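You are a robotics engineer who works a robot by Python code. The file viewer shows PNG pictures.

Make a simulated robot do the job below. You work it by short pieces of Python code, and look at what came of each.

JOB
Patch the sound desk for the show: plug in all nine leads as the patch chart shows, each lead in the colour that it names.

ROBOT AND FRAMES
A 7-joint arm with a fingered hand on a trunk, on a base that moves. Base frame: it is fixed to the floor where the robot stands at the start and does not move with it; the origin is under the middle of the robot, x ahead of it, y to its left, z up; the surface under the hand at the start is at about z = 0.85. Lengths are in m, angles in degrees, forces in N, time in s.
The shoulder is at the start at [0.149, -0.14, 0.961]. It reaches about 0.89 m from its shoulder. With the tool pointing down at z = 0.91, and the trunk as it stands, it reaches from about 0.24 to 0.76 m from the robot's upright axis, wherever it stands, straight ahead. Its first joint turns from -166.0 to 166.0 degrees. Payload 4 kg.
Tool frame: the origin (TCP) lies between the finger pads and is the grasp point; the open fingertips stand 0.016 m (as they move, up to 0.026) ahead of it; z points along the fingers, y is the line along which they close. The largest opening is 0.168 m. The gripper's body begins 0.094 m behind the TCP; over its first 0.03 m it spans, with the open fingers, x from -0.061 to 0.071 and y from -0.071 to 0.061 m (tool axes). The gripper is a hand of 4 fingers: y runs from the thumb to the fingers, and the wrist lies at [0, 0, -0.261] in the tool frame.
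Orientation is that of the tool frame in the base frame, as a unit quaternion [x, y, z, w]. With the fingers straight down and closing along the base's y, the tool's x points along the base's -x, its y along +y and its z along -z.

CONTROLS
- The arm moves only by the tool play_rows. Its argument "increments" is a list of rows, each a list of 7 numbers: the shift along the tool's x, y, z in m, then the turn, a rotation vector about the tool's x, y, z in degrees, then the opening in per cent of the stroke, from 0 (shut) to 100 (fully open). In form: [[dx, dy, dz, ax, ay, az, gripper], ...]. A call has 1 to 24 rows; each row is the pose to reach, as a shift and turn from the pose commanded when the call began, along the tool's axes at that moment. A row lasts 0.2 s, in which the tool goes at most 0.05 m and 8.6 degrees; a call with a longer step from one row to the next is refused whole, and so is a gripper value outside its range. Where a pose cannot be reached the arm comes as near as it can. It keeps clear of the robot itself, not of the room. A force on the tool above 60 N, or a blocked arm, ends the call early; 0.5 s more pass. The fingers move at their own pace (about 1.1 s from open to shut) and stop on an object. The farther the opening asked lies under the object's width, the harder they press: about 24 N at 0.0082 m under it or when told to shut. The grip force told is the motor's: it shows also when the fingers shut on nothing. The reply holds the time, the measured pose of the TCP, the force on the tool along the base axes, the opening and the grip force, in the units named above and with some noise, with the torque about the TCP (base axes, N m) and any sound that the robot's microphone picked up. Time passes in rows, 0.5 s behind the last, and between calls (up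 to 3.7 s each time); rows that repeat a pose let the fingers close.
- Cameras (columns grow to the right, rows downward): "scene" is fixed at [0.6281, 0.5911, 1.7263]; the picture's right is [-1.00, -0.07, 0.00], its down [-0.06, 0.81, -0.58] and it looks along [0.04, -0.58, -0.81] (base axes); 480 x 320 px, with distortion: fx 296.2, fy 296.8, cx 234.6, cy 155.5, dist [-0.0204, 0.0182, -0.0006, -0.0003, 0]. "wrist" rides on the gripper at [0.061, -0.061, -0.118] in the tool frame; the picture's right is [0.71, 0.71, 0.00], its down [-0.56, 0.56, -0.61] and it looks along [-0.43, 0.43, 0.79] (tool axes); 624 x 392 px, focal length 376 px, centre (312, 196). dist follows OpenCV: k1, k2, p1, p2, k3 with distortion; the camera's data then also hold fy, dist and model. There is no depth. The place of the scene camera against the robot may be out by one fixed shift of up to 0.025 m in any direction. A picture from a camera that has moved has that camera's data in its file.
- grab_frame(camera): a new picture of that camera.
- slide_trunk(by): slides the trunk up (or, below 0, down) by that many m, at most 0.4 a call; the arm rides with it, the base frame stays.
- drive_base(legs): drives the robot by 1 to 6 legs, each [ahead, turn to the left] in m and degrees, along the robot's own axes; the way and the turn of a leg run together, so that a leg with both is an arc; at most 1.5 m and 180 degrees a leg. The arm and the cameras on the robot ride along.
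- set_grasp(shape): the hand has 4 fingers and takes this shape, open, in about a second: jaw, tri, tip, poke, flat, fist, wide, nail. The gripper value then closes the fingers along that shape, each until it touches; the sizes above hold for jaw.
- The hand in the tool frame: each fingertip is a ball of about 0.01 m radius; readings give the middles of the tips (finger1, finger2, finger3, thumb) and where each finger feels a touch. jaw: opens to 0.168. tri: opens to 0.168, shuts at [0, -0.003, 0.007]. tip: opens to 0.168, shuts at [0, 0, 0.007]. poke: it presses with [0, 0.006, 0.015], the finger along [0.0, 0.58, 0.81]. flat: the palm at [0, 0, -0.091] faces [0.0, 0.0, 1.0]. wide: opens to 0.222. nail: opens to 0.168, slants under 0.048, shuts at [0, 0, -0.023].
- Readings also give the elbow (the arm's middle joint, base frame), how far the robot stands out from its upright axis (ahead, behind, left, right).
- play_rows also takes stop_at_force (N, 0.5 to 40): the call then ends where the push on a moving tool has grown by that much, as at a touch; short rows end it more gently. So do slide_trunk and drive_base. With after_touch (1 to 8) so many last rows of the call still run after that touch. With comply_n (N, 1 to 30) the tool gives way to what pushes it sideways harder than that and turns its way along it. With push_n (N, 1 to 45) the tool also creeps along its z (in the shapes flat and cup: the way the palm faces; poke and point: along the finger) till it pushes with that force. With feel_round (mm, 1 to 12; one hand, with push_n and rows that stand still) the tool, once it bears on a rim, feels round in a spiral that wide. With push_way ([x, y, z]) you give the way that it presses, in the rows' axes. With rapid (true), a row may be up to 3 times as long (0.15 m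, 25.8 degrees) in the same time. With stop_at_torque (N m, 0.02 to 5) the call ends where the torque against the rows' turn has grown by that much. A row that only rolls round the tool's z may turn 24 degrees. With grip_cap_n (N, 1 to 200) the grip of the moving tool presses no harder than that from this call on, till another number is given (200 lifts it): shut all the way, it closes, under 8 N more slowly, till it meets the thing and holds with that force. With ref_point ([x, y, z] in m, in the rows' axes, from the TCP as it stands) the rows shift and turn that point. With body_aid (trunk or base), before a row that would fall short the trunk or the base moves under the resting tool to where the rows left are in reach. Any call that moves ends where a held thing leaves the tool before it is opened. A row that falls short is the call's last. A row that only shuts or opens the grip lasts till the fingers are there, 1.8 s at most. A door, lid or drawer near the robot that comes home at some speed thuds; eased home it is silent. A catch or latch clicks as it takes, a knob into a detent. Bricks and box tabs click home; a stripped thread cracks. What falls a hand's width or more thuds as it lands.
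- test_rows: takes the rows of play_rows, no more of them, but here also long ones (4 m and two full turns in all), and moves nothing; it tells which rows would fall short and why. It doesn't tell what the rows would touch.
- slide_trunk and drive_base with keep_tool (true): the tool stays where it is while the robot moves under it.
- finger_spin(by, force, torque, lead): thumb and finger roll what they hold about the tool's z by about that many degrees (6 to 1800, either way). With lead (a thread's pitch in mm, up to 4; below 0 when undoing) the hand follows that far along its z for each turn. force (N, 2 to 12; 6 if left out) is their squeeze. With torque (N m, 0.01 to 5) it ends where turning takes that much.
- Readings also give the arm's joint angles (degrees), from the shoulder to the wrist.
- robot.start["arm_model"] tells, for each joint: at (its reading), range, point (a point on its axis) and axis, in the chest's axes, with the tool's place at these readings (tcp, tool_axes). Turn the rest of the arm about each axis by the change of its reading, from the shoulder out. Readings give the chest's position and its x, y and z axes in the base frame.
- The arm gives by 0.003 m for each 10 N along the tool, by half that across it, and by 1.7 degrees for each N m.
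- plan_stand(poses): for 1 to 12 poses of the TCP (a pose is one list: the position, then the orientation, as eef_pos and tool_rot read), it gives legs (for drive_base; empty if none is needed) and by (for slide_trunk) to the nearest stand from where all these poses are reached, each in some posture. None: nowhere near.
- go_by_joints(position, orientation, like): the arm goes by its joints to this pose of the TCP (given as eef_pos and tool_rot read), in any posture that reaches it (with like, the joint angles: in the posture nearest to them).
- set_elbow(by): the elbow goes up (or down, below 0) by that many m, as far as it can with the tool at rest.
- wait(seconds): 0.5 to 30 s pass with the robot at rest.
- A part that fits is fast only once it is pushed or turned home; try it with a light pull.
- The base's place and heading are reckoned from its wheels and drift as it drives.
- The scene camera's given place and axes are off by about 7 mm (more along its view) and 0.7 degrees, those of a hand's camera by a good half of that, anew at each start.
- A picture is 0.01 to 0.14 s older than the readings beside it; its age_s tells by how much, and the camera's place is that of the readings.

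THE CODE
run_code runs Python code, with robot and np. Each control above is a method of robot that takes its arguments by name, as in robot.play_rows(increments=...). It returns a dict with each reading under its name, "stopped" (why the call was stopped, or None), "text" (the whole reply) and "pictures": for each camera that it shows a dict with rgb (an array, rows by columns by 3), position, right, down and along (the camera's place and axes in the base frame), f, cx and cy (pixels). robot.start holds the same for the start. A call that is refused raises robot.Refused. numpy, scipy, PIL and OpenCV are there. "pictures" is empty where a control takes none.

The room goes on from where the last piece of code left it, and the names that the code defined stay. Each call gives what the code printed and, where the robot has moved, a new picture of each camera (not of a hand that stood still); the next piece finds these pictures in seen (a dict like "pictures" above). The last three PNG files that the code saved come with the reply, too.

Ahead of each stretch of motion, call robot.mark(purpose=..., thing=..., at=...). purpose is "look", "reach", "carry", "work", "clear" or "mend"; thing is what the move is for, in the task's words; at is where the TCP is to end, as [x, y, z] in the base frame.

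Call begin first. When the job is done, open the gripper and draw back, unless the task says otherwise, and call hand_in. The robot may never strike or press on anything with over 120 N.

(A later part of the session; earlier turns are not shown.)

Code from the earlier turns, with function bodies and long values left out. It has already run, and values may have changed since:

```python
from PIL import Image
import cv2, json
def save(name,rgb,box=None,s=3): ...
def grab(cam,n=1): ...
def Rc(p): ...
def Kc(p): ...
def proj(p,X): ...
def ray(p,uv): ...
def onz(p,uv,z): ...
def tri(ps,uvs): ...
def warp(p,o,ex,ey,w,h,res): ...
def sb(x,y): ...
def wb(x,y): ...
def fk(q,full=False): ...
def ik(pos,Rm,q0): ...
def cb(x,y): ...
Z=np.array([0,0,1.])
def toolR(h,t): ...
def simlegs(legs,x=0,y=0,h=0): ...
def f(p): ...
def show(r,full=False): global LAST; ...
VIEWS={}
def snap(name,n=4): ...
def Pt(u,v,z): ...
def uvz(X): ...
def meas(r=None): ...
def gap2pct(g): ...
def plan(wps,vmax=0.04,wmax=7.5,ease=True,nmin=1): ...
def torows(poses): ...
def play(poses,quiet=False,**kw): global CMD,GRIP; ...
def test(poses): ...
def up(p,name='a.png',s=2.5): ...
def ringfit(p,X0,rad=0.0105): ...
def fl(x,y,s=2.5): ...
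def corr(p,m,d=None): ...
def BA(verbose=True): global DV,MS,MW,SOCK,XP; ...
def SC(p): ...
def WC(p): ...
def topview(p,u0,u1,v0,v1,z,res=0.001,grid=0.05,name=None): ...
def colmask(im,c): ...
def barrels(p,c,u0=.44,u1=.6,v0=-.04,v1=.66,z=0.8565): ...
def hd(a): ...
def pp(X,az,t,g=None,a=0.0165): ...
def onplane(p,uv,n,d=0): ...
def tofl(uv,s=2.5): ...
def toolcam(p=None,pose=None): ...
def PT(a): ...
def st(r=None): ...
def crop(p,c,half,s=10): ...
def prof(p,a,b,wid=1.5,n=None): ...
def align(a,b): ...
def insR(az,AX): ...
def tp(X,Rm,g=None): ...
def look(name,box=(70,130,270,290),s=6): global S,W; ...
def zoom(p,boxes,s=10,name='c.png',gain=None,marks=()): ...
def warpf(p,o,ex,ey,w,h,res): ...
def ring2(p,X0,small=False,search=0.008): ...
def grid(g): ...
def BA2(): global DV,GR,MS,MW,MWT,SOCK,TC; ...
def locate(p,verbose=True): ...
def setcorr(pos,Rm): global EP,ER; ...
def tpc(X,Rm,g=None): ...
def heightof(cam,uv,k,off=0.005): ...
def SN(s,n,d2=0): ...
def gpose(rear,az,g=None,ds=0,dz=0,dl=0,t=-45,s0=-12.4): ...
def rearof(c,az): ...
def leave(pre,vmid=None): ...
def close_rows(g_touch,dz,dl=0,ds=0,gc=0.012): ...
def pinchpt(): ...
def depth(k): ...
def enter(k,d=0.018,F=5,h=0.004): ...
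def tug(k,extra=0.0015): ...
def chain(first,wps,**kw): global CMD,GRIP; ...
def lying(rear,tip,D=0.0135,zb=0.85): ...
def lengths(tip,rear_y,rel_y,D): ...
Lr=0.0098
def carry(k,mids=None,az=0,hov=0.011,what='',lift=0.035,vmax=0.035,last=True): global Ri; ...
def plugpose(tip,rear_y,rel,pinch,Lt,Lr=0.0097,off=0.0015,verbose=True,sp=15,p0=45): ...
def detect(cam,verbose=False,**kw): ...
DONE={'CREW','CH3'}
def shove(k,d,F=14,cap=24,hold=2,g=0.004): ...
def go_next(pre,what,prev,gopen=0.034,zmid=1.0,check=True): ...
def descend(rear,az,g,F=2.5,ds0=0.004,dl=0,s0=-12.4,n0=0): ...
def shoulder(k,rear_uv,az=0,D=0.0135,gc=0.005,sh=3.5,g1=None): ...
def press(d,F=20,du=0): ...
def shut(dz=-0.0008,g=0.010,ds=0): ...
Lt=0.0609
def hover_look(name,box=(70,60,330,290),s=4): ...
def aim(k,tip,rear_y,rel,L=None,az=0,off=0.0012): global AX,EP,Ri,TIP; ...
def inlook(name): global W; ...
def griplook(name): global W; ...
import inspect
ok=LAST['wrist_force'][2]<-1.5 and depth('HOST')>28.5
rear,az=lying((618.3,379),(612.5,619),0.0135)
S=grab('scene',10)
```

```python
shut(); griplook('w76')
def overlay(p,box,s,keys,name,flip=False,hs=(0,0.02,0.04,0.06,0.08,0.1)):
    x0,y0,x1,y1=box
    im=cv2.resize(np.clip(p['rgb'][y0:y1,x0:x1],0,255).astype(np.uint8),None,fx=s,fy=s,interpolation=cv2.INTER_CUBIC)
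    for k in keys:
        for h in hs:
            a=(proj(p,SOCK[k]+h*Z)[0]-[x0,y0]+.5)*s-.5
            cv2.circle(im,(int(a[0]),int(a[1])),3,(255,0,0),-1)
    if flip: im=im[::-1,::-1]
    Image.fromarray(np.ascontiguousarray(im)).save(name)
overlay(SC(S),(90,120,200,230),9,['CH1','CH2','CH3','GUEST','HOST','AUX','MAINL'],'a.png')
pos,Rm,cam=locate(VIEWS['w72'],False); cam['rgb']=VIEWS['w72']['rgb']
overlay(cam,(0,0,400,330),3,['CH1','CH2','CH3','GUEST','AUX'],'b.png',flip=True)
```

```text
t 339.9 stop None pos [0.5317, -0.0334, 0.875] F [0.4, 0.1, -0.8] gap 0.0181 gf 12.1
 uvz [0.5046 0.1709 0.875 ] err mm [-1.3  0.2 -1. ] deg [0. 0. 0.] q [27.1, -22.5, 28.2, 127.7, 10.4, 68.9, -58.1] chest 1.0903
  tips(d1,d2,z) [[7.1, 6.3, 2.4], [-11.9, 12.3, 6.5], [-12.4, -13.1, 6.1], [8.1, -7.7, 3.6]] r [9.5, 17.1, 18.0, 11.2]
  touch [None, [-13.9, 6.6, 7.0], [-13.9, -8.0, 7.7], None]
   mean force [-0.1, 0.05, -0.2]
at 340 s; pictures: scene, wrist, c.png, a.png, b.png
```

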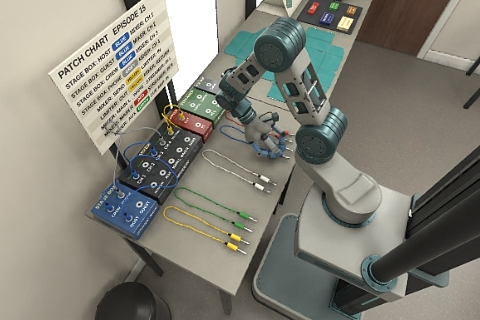

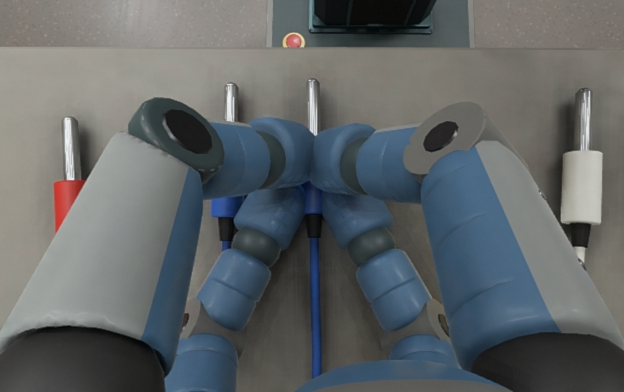

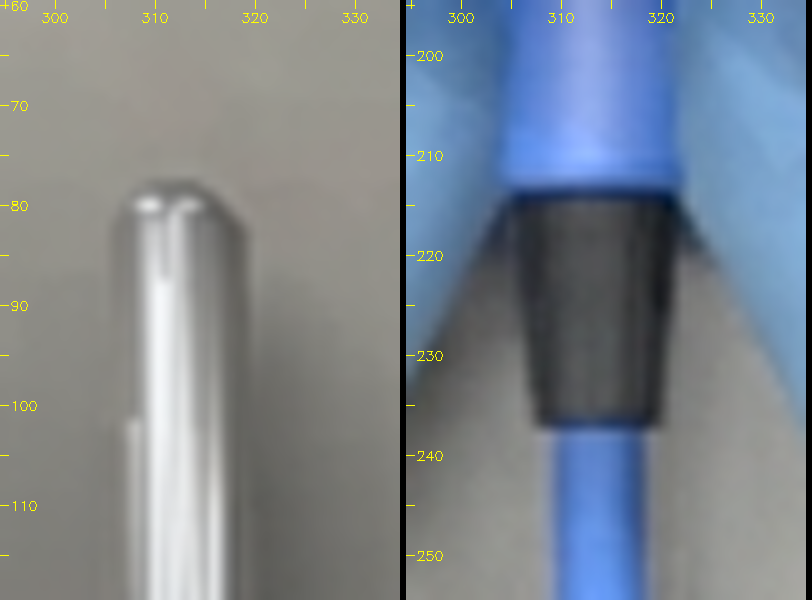

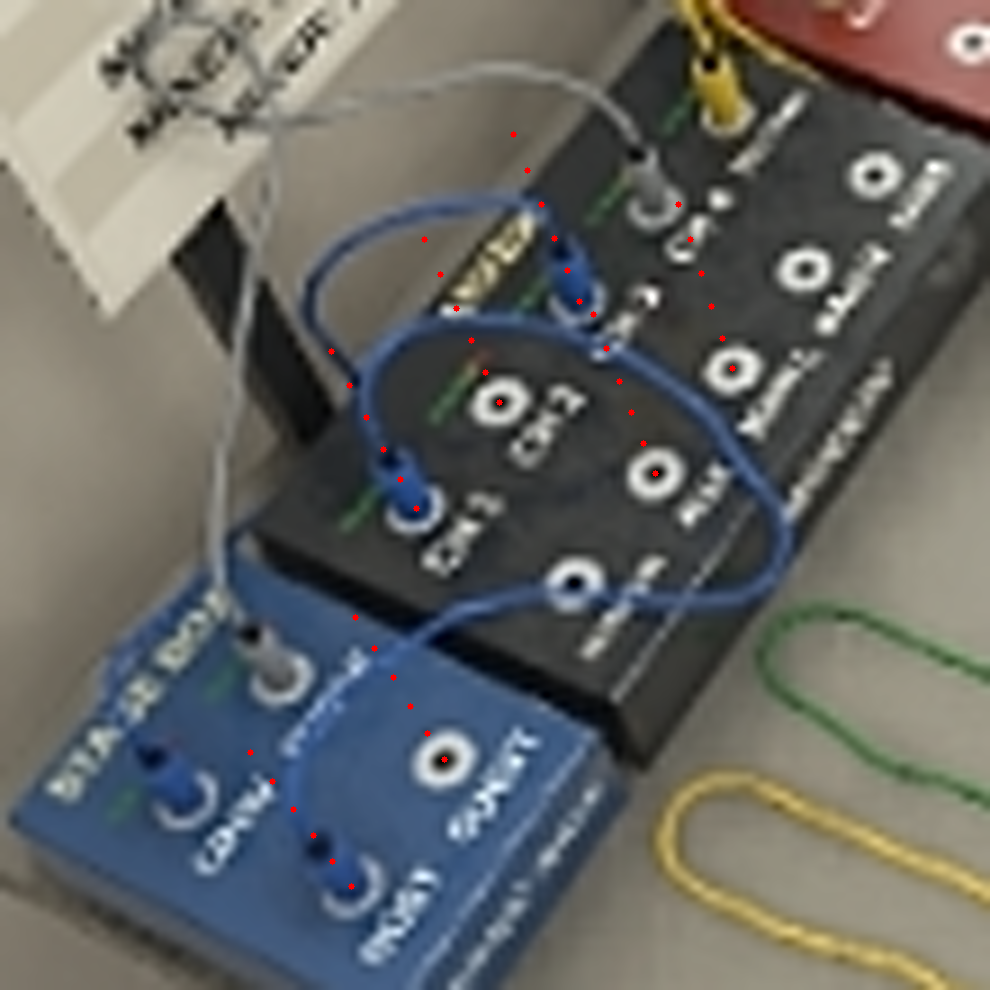

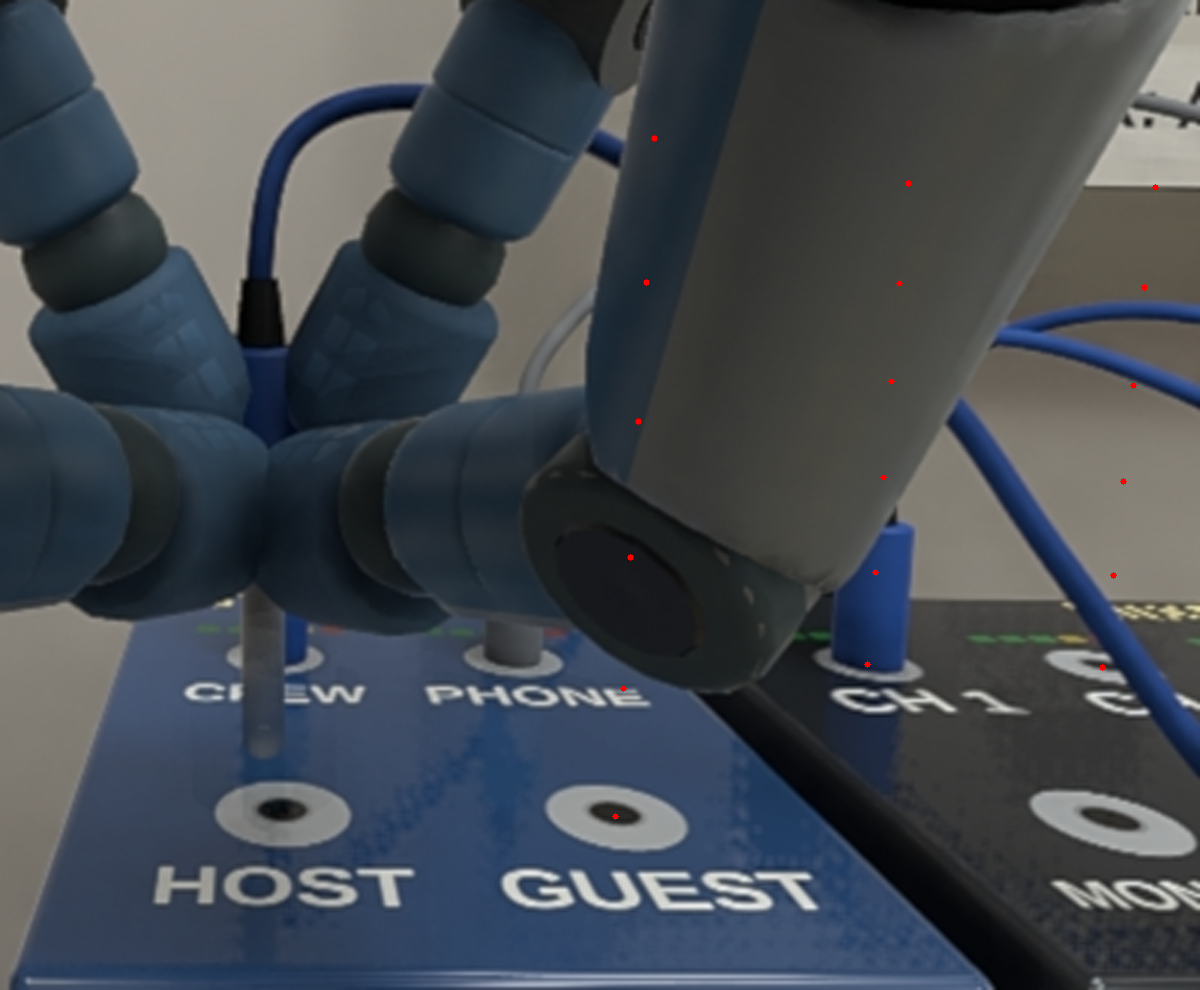

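```python
TIP,AX=plugpose((312.2,77.3),213.3,(313.7,237),pinchpt(),Lt,Lr,off=0.0015,sp=3)
carry('CH2',mids=[(0.59,0.29,0.955,-3),(0.75,0.425,0.95,37),(0.825,0.443,0.922,45)],what='first plug of the third blue lead',hov=0.010); hover_look('w77')
```

```text
rear [-20.   -0.    3.7] pitch,yaw [45.  -0.9] sd [0.5 0.1 0.6 0.6 0.2] tip [23.  -0.9 46.7] pinch from rear 6.9 res [-0.  -0.1  0.  -0.5  0.6  0.3 -0. ]
t 346.0 stop None pos [0.9515, 0.0868, 0.9641] F [0.1, 0.6, 0.0] gap 0.0177 gf 11.6
 uvz [0.8474 0.4414 0.9641] err mm [-0.6  1.  -0.9] deg [ 0.23  0.07 -0.12] q [-10.5, -19.7, 9.7, 130.6, 20.3, -1.2, -21.4] chest 1.0903
  tips(d1,d2,z) [[5.9, 5.9, 2.3], [-11.9, 12.3, 6.5], [-12.4, -13.1, 6.1], [8.1, -7.7, 3.6]] r [8.3, 17.1, 18.0, 11.2]
  touch [None, [-14.6, 5.3, 8.2], [-13.7, -7.5, 7.2], None]
at 347 s; pictures: scene, wrist, a.png, b.png, c.png
```

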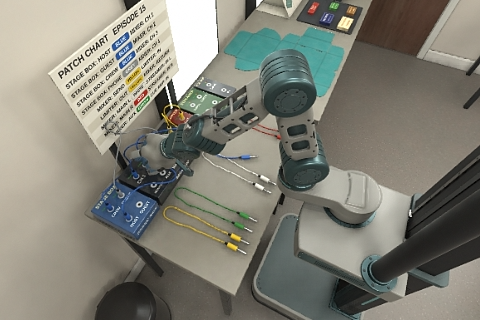

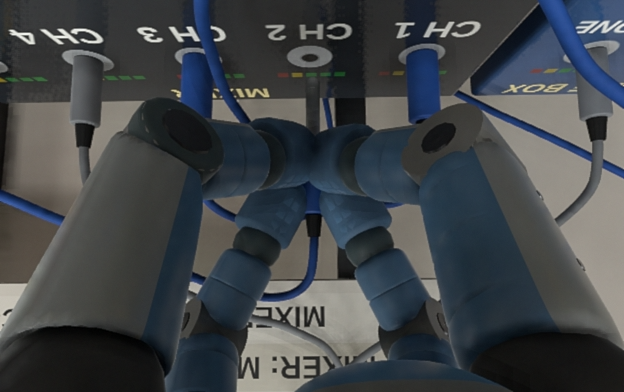

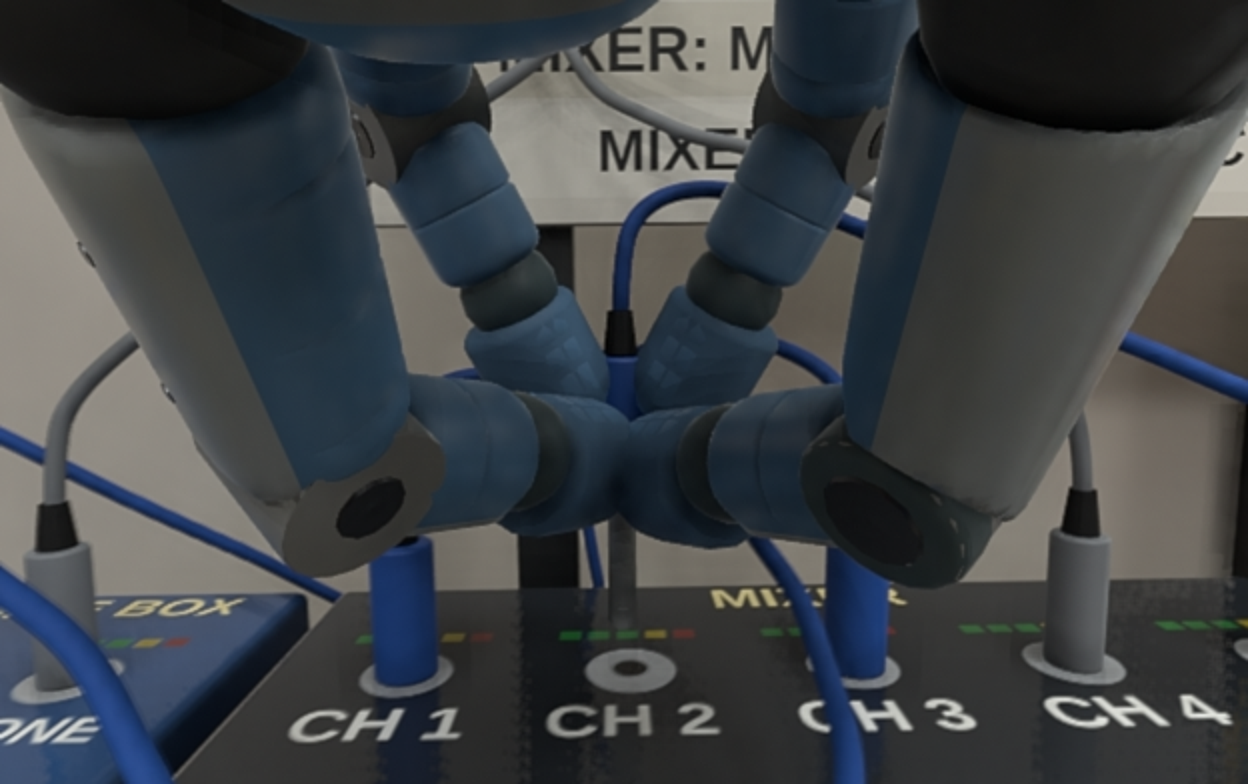

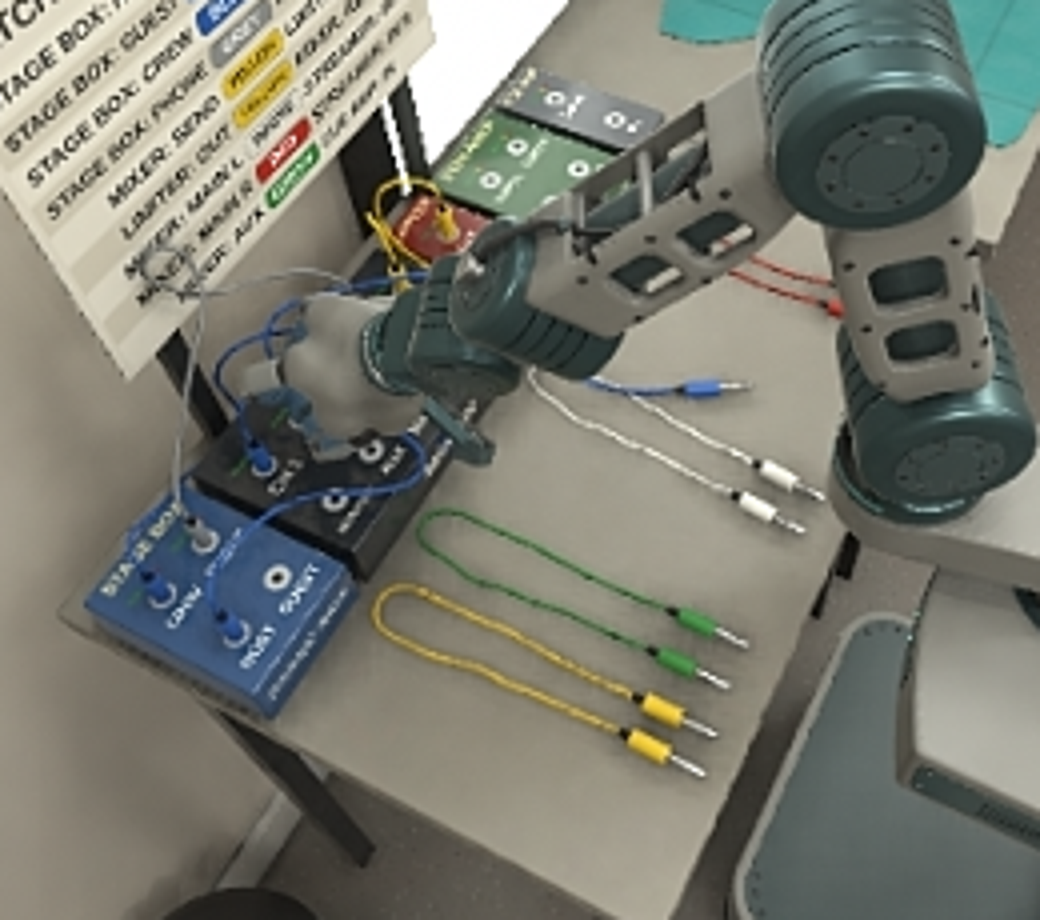

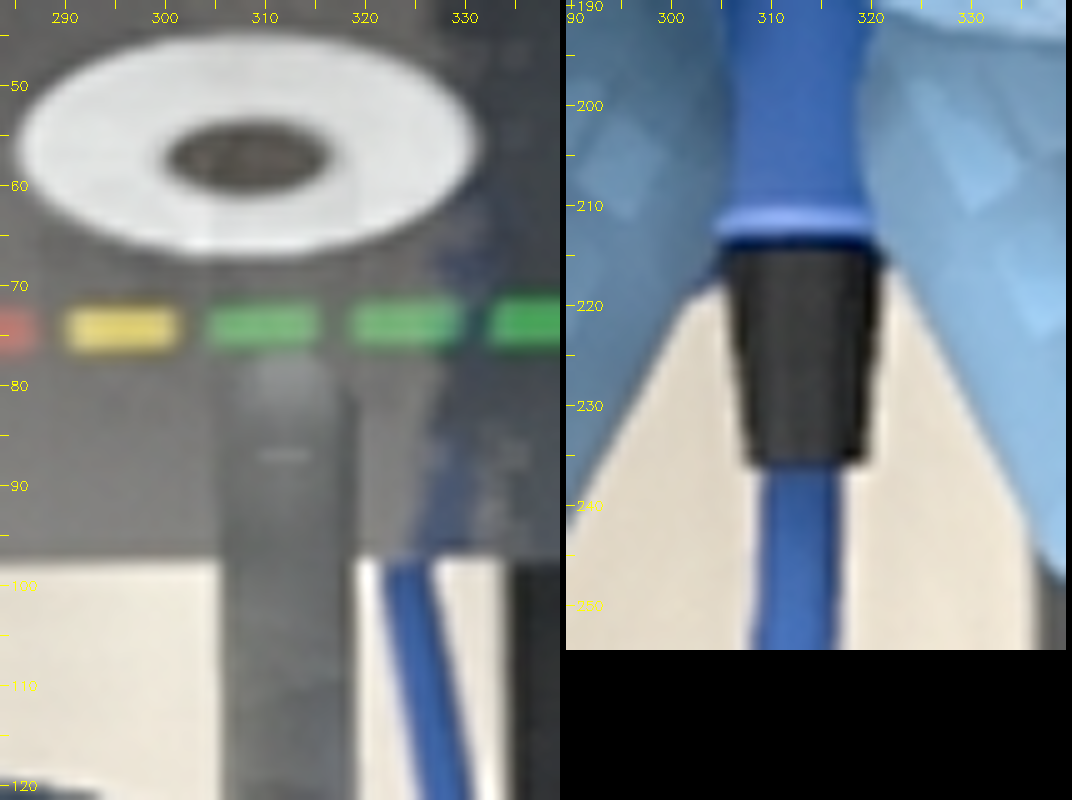

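```python
aim('CH2',(312.2,76.4),213,(313.6,236)); enter('CH2',d=0.013,F=5); inlook('w78')
```

```text
rear [-20.1  -0.1   4.2] pitch,yaw [45.6 -0.8] sd [0.5 0.1 0.6 0.6 0.2] tip [23.4 -0.9 46.8] pinch from rear 6.7 res [-0.  -0.1  0.  -1.1  1.3  0.6  0. ]
 seen ['CH2'] d [-0.03  0.02 -0.06  0.    0.    0.  ] res 0.0 true-CMD mm [ 0.5  1.7 -0.5] deg [ 0.22  0.06 -0.19]
tip-socket [0.1 1.8 9.1] axis [-0.0134  0.0038 -0.9999]
t 348.7 stop None pos [0.9515, 0.0846, 0.9434] F [-0.6, -0.5, 1.6] gap 0.0177 gf 12.0
 uvz [0.8482 0.4393 0.9434] err mm [ 1.  -0.2  0.7] deg [ 0.05 -0.19 -0.43] q [-10.7, -19.6, 13.4, 132.1, 20.9, -6.7, -19.6] chest 1.0903
  tips(d1,d2,z) [[5.9, 5.9, 2.3], [-11.9, 12.3, 6.5], [-12.4, -13.1, 6.1], [8.1, -7.7, 3.6]] r [8.3, 17.1, 18.0, 11.2]
  touch [None, [-13.6, 6.0, 8.4], [-14.6, -7.4, 8.1], None]
depth 11.6
at 349 s; pictures: scene, wrist, c.png
```

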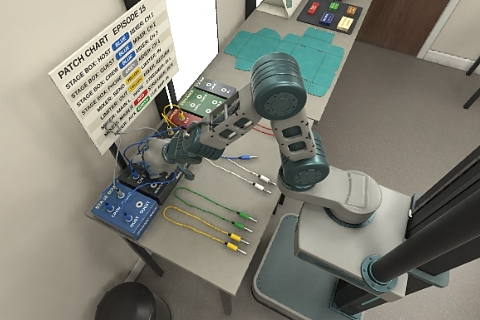

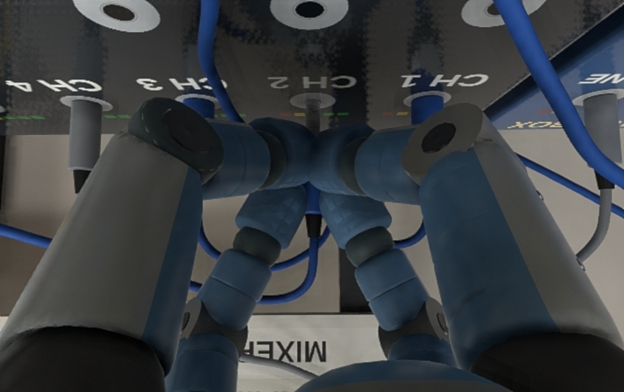

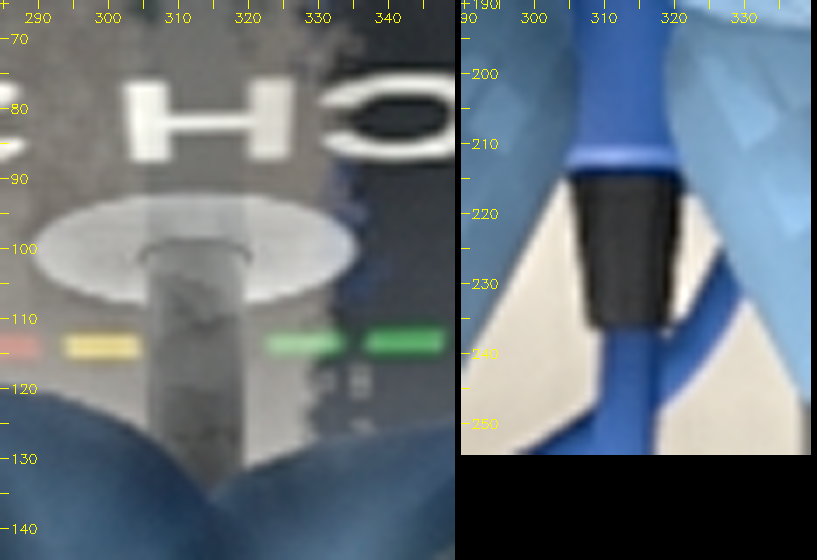

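```python
shove('CH2',0.027,F=18,hold=1)
```

```text
t 358.1 stop None pos [0.9512, 0.0857, 0.9229] F [-3.3, 1.8, 16.3] gap 0.0169 gf 23.9
 uvz [0.8475 0.4402 0.9229] err mm [0.3 0.7 7.2] deg [-0.2  -0.94 -0.34] q [-10.9, -19.4, 17.9, 133.1, 21.6, -12.5, -17.4] chest 1.0913
  tips(d1,d2,z) [[4.4, 5.4, 0.9], [-11.1, 10.8, 4.8], [-10.5, -10.7, 5.2], [7.2, -7.2, 2.2]] r [6.9, 15.5, 15.0, 10.2]
  touch [None, [-12.5, 6.0, 10.1], [-13.6, -5.7, 10.5], None]
   heard snap
depth 31.9
at 358 s; pictures: scene, wrist
```

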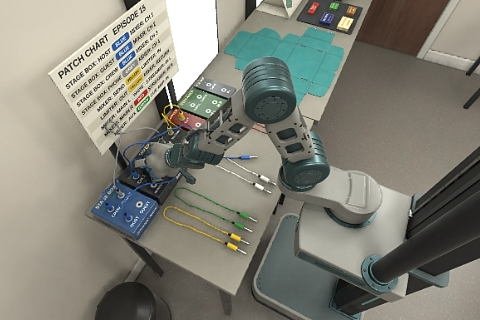

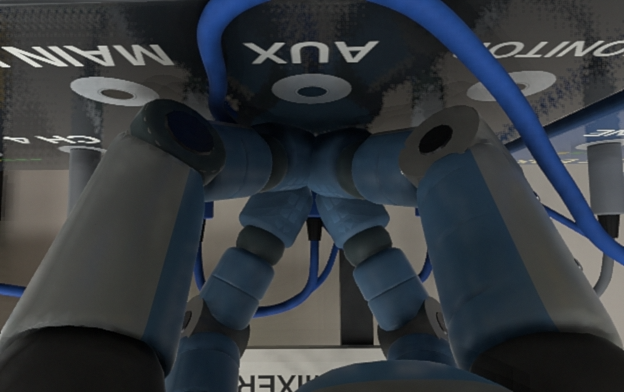

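```python
tug('CH2',0.004); DONE.add('CH2')
S=grab('scene',8)
print(barrels(SC(S),'blue',u1=.7))
topview(SC(S),0.42,0.78,0.05,0.47,.857,0.0005,0.05,name='a.png')
```

```text
t 359.0 stop None pos [0.9508, 0.0852, 0.9235] F [0.1, 0.4, -6.0] gap 0.0166 gf 24.2
 uvz [0.8474 0.4396 0.9235] err mm [ 0.1  0.1 -3.9] deg [ 0.22  0.44 -0.25] q [-10.7, -19.4, 16.7, 132.7, 21.0, -10.1, -18.4] chest 1.0895
  tips(d1,d2,z) [[4.4, 5.4, 0.9], [-11.1, 10.8, 4.8], [-10.5, -10.7, 5.2], [7.2, -7.2, 2.2]] r [6.9, 15.5, 15.0, 10.2]
  touch [None, [-12.5, 5.0, 11.8], [-13.6, -6.5, 11.9], None]
depth 31.7
[([0.5981, 0.2366], 30.1, [25.6, 12.9])]
at 359 s; pictures: scene, wrist, a.png
```

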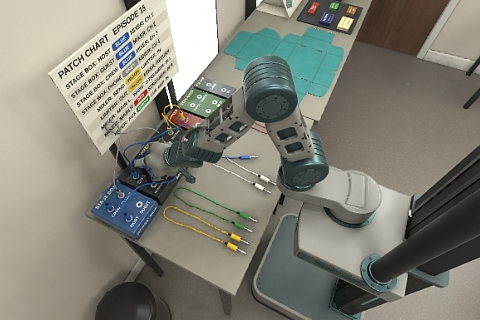

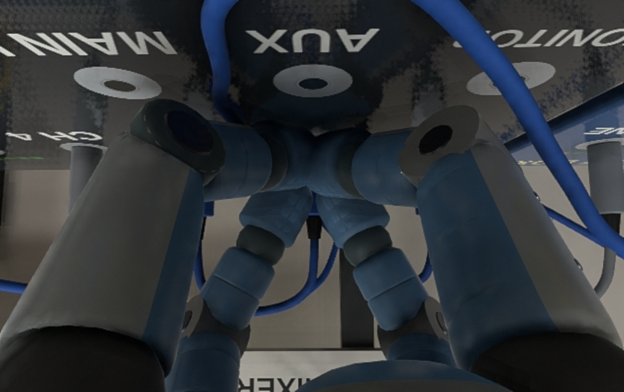

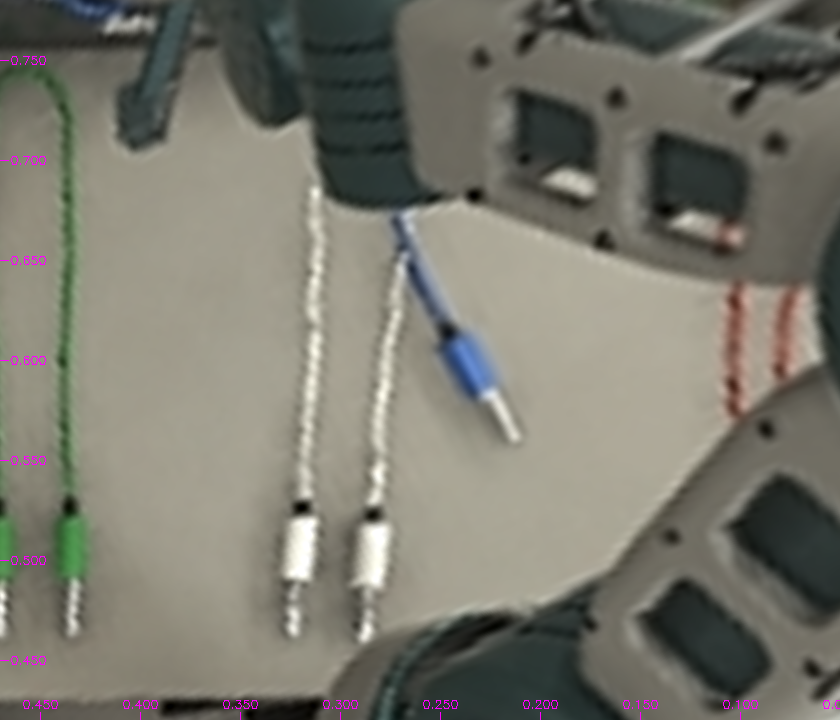

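```python
pre=gpose(rearof((0.5981,0.2366),31),31,0.025,ds=0.008,dz=0.016)
go_next(pre,'second plug of the third blue lead','MIXER CH 2'); look('w79',(70,60,330,290),4)
```

```text
t 366.2 stop None pos [0.6544, -0.0038, 0.8937] F [-0.8, -0.1, 0.1] gap 0.0256 gf 0.1
 uvz [0.6069 0.2448 0.8937] err mm [-0.5  2.6  0.1] deg [-0.06  0.07 -0.16] q [12.2, -32.3, 36.7, 108.3, 35.7, 77.2, -87.5] chest 1.0901
  tips(d1,d2,z) [[15.7, 16.0, 5.8], [-15.3, 15.6, 5.7], [-15.1, -16.4, 6.2], [15.8, -15.6, 7.6]] r [22.4, 21.9, 22.3, 22.2]
at 366 s; pictures: scene, wrist, a.png, b.png
```

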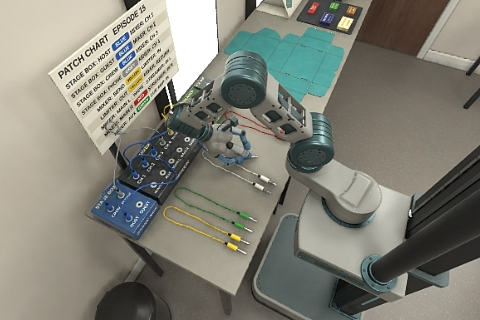

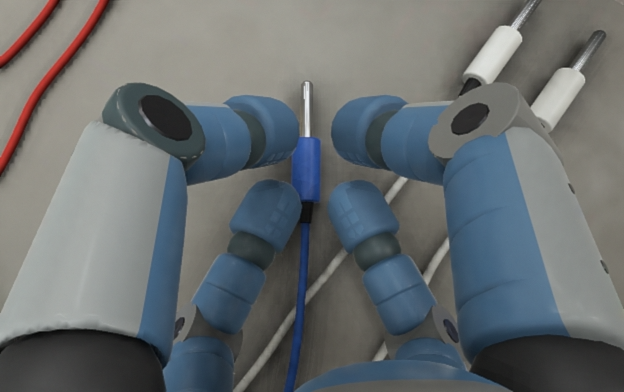

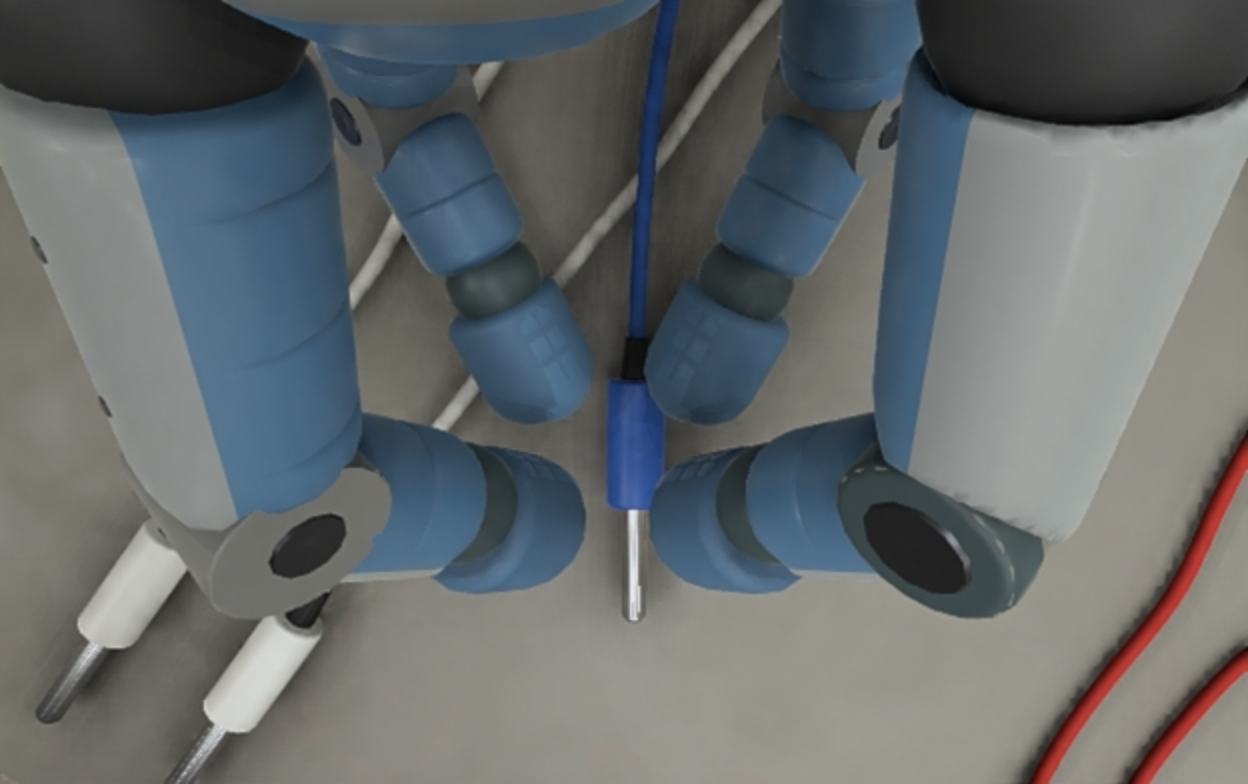

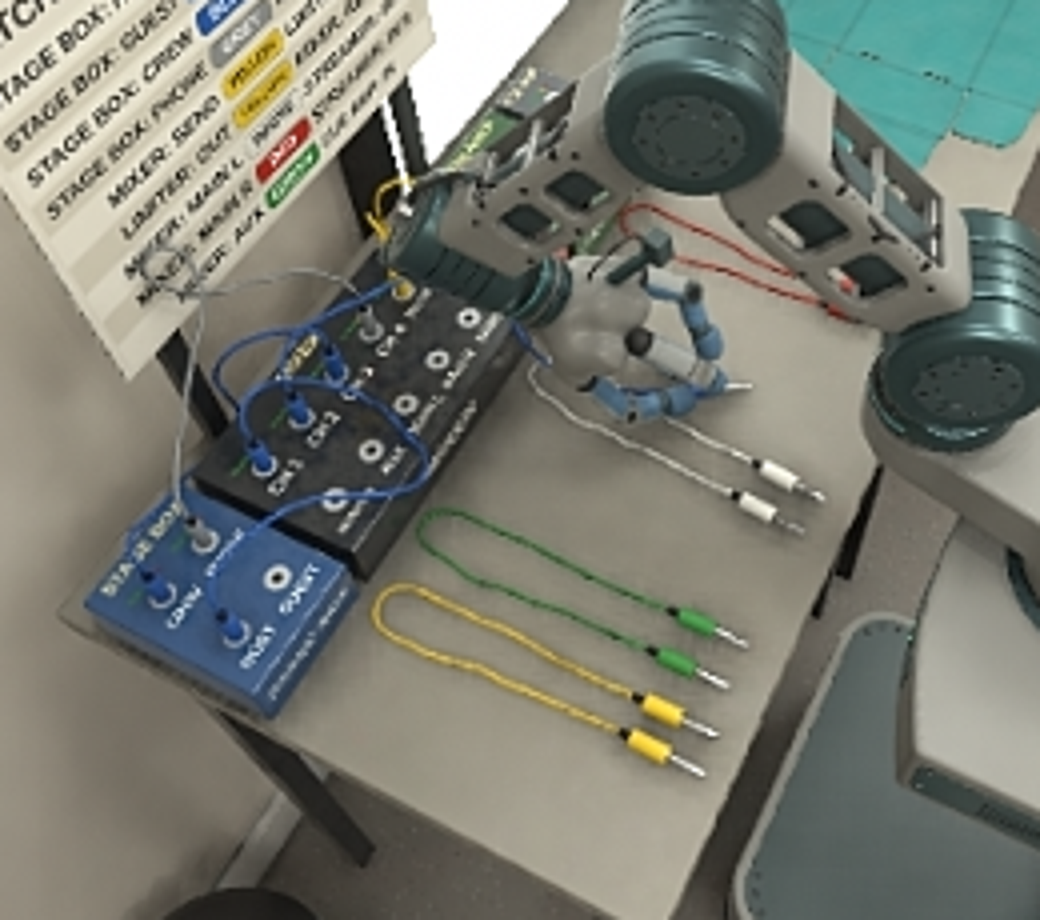

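```python
rear,az=lying((636.5,380),(633.5,623),0.0135)
descend(rear,az,0.025,ds0=0.002,s0=-13.8,n0=2); griplook('w80')
```

```text
rear [0.6133 0.2412] az 30.9 len 0.0616
t 368.2 stop stopped in row 8: the force on the tool changed by as much as was asked; the commanded pose now lies on the row's line, as far along as the tool got pos [0.6449, -0.0124, 0.8756] F [0.2, -0.9, 1.9] gap 0.0247 gf 0.1
stopped in row 8: the force on the tool changed by as much as was asked; the commanded pose now lies on the row's line, as far along as the tool got
 uvz [0.6014 0.2332 0.8756] err mm [0. 0. 0.] deg [0. 0. 0.] q [12.8, -31.3, 37.8, 110.4, 31.9, 73.7, -84.6] chest 1.0901
  tips(d1,d2,z) [[15.7, 16.0, 5.8], [-14.1, 14.8, 6.8], [-14.8, -15.1, 7.5], [15.8, -15.6, 7.6]] r [22.4, 20.5, 21.1, 22.2]
  touch [None, [-17.8, 10.0, 14.3], [-18.6, -9.8, 14.5], None]
   stopped in row 8 the force on the tool changed by as much as was asked; the commanded pose now lies on the row's line, as far along as the tool got
at 368 s; pictures: scene, wrist, c.png
```

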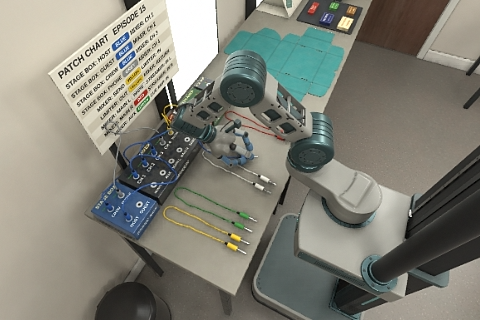

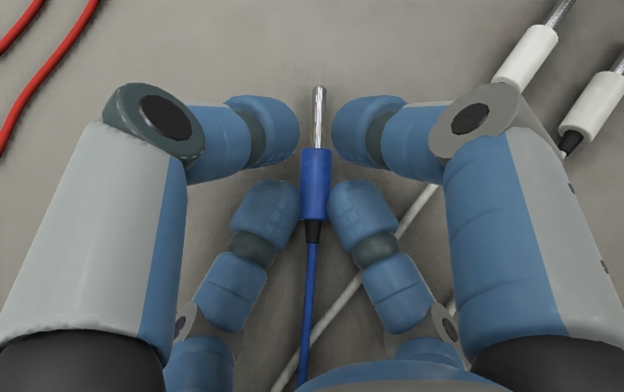

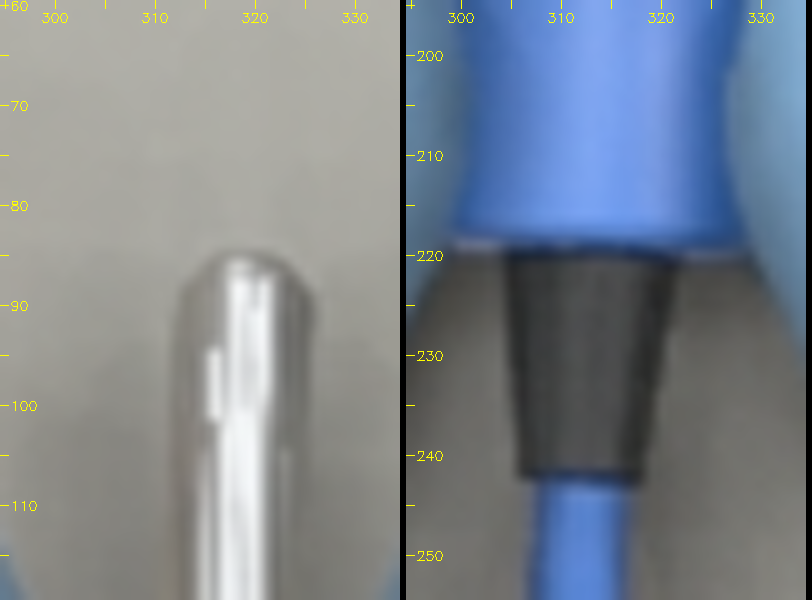

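```python
shut(); griplook('w81')
S=grab('scene',10); overlay(SC(S),(90,100,230,230),7,['CH2','CH4','GUEST','SEND','AUX','MAINL','MAINR'],'a.png')
```

```text
t 374.1 stop None pos [0.6448, -0.0099, 0.8742] F [1.1, 0.3, -0.8] gap 0.0174 gf 12.2
 uvz [0.6003 0.2355 0.8742] err mm [-1.   2.3 -0.6] deg [-0.08  0.09  0.11] q [12.7, -31.2, 37.9, 110.4, 31.6, 73.6, -84.2] chest 1.0901
  tips(d1,d2,z) [[5.5, 6.5, 1.7], [-14.3, 15.0, 5.4], [-11.8, -10.8, 5.7], [6.7, -7.8, 2.7]] r [8.5, 20.7, 16.0, 10.3]
  touch [None, [-13.9, 7.1, 7.4], [-13.8, -5.0, 6.6], None]
   mean force [-0.34, -0.52, -0.35]
at 375 s; pictures: scene, wrist, c.png, a.png
```

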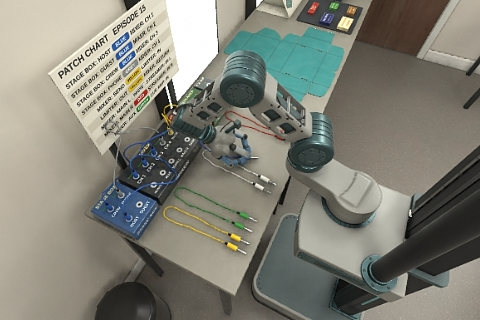

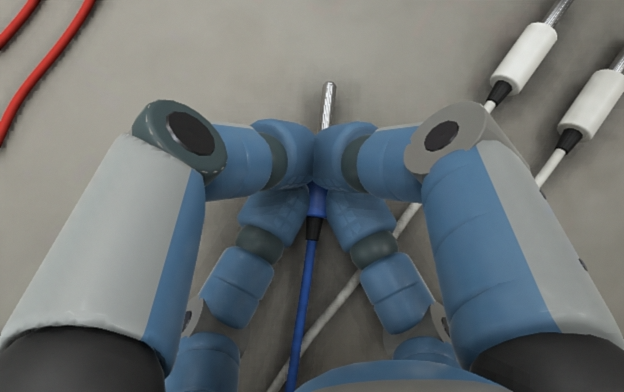

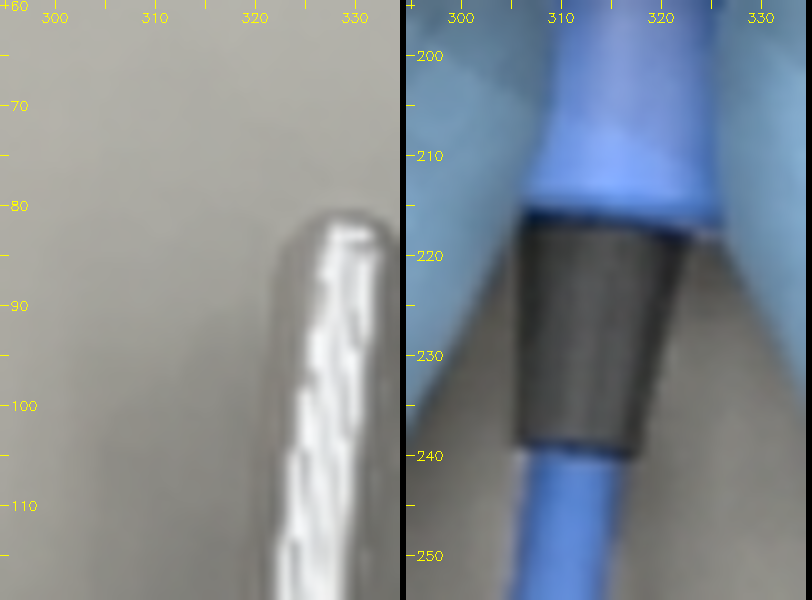

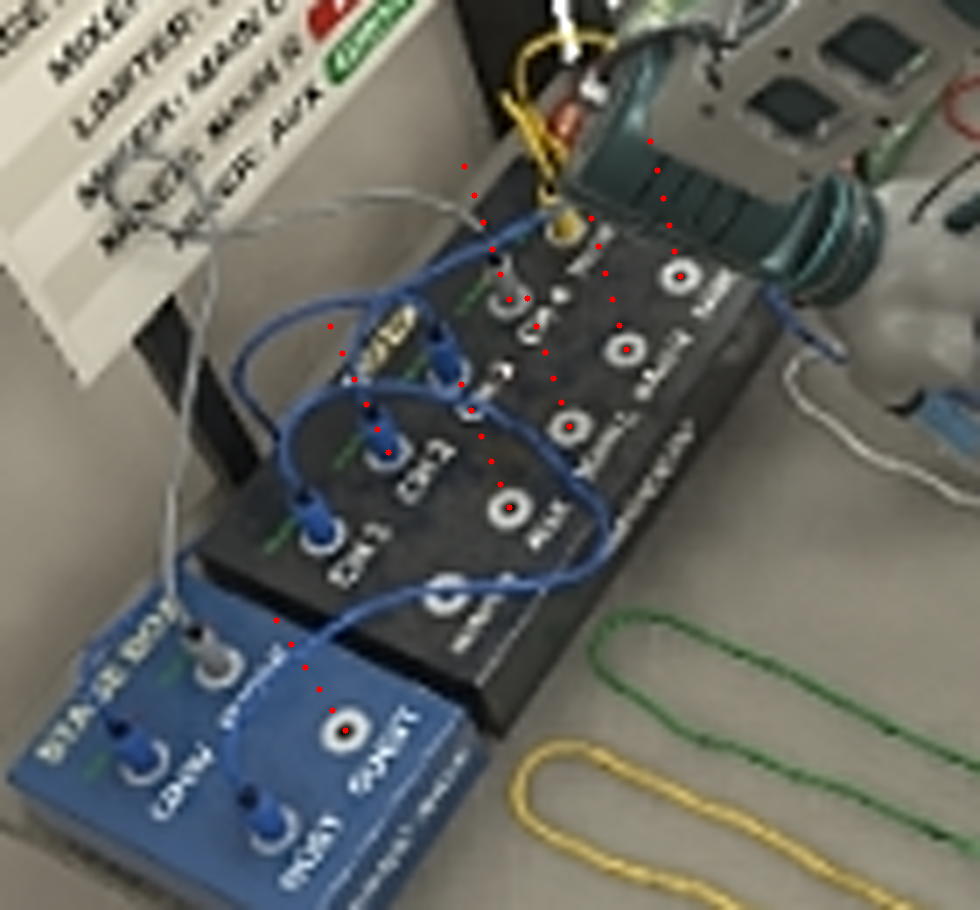

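```python
TIP,AX=plugpose((329,80.7),216.3,(311.5,239.3),pinchpt(),Lt,Lr,off=0.0015,sp=3)
carry('GUEST',mids=[(0.52,0.35,0.99,-18),(0.56,0.53,1.0,10),(0.69,0.575,0.96,36),(0.76,0.568,0.927,45)],what='second plug of the third blue lead',hov=0.010); hover_look('w82')
```

```text
rear [-20.8   0.2   2.8] pitch,yaw [44.8  5.9] sd [0.5 0.1 0.6 0.6 0.2] tip [21.9  6.5 45.8] pinch from rear 7.9 res [ 0.  -0.1 -0.  -1.2  1.3  0.6 -0.1]
t 381.6 stop None pos [0.9325, 0.2286, 0.9634] F [-0.4, -0.3, 0.0] gap 0.0174 gf 12.4
 uvz [0.776  0.5653 0.9634] err mm [-2.8  2.3 -0.6] deg [0.27 0.34 0.22] q [-43.8, -1.8, 12.7, 128.0, 33.5, 6.4, -15.9] chest 1.0899
  tips(d1,d2,z) [[5.5, 6.5, 1.7], [-14.3, 15.0, 5.4], [-9.5, -9.3, 5.0], [6.7, -7.8, 2.7]] r [8.5, 20.7, 13.3, 10.3]
  touch [None, [-14.8, 7.9, 8.2], [-12.5, -3.2, 6.1], None]
at 382 s; pictures: scene, wrist, a.png, b.png, c.png
```

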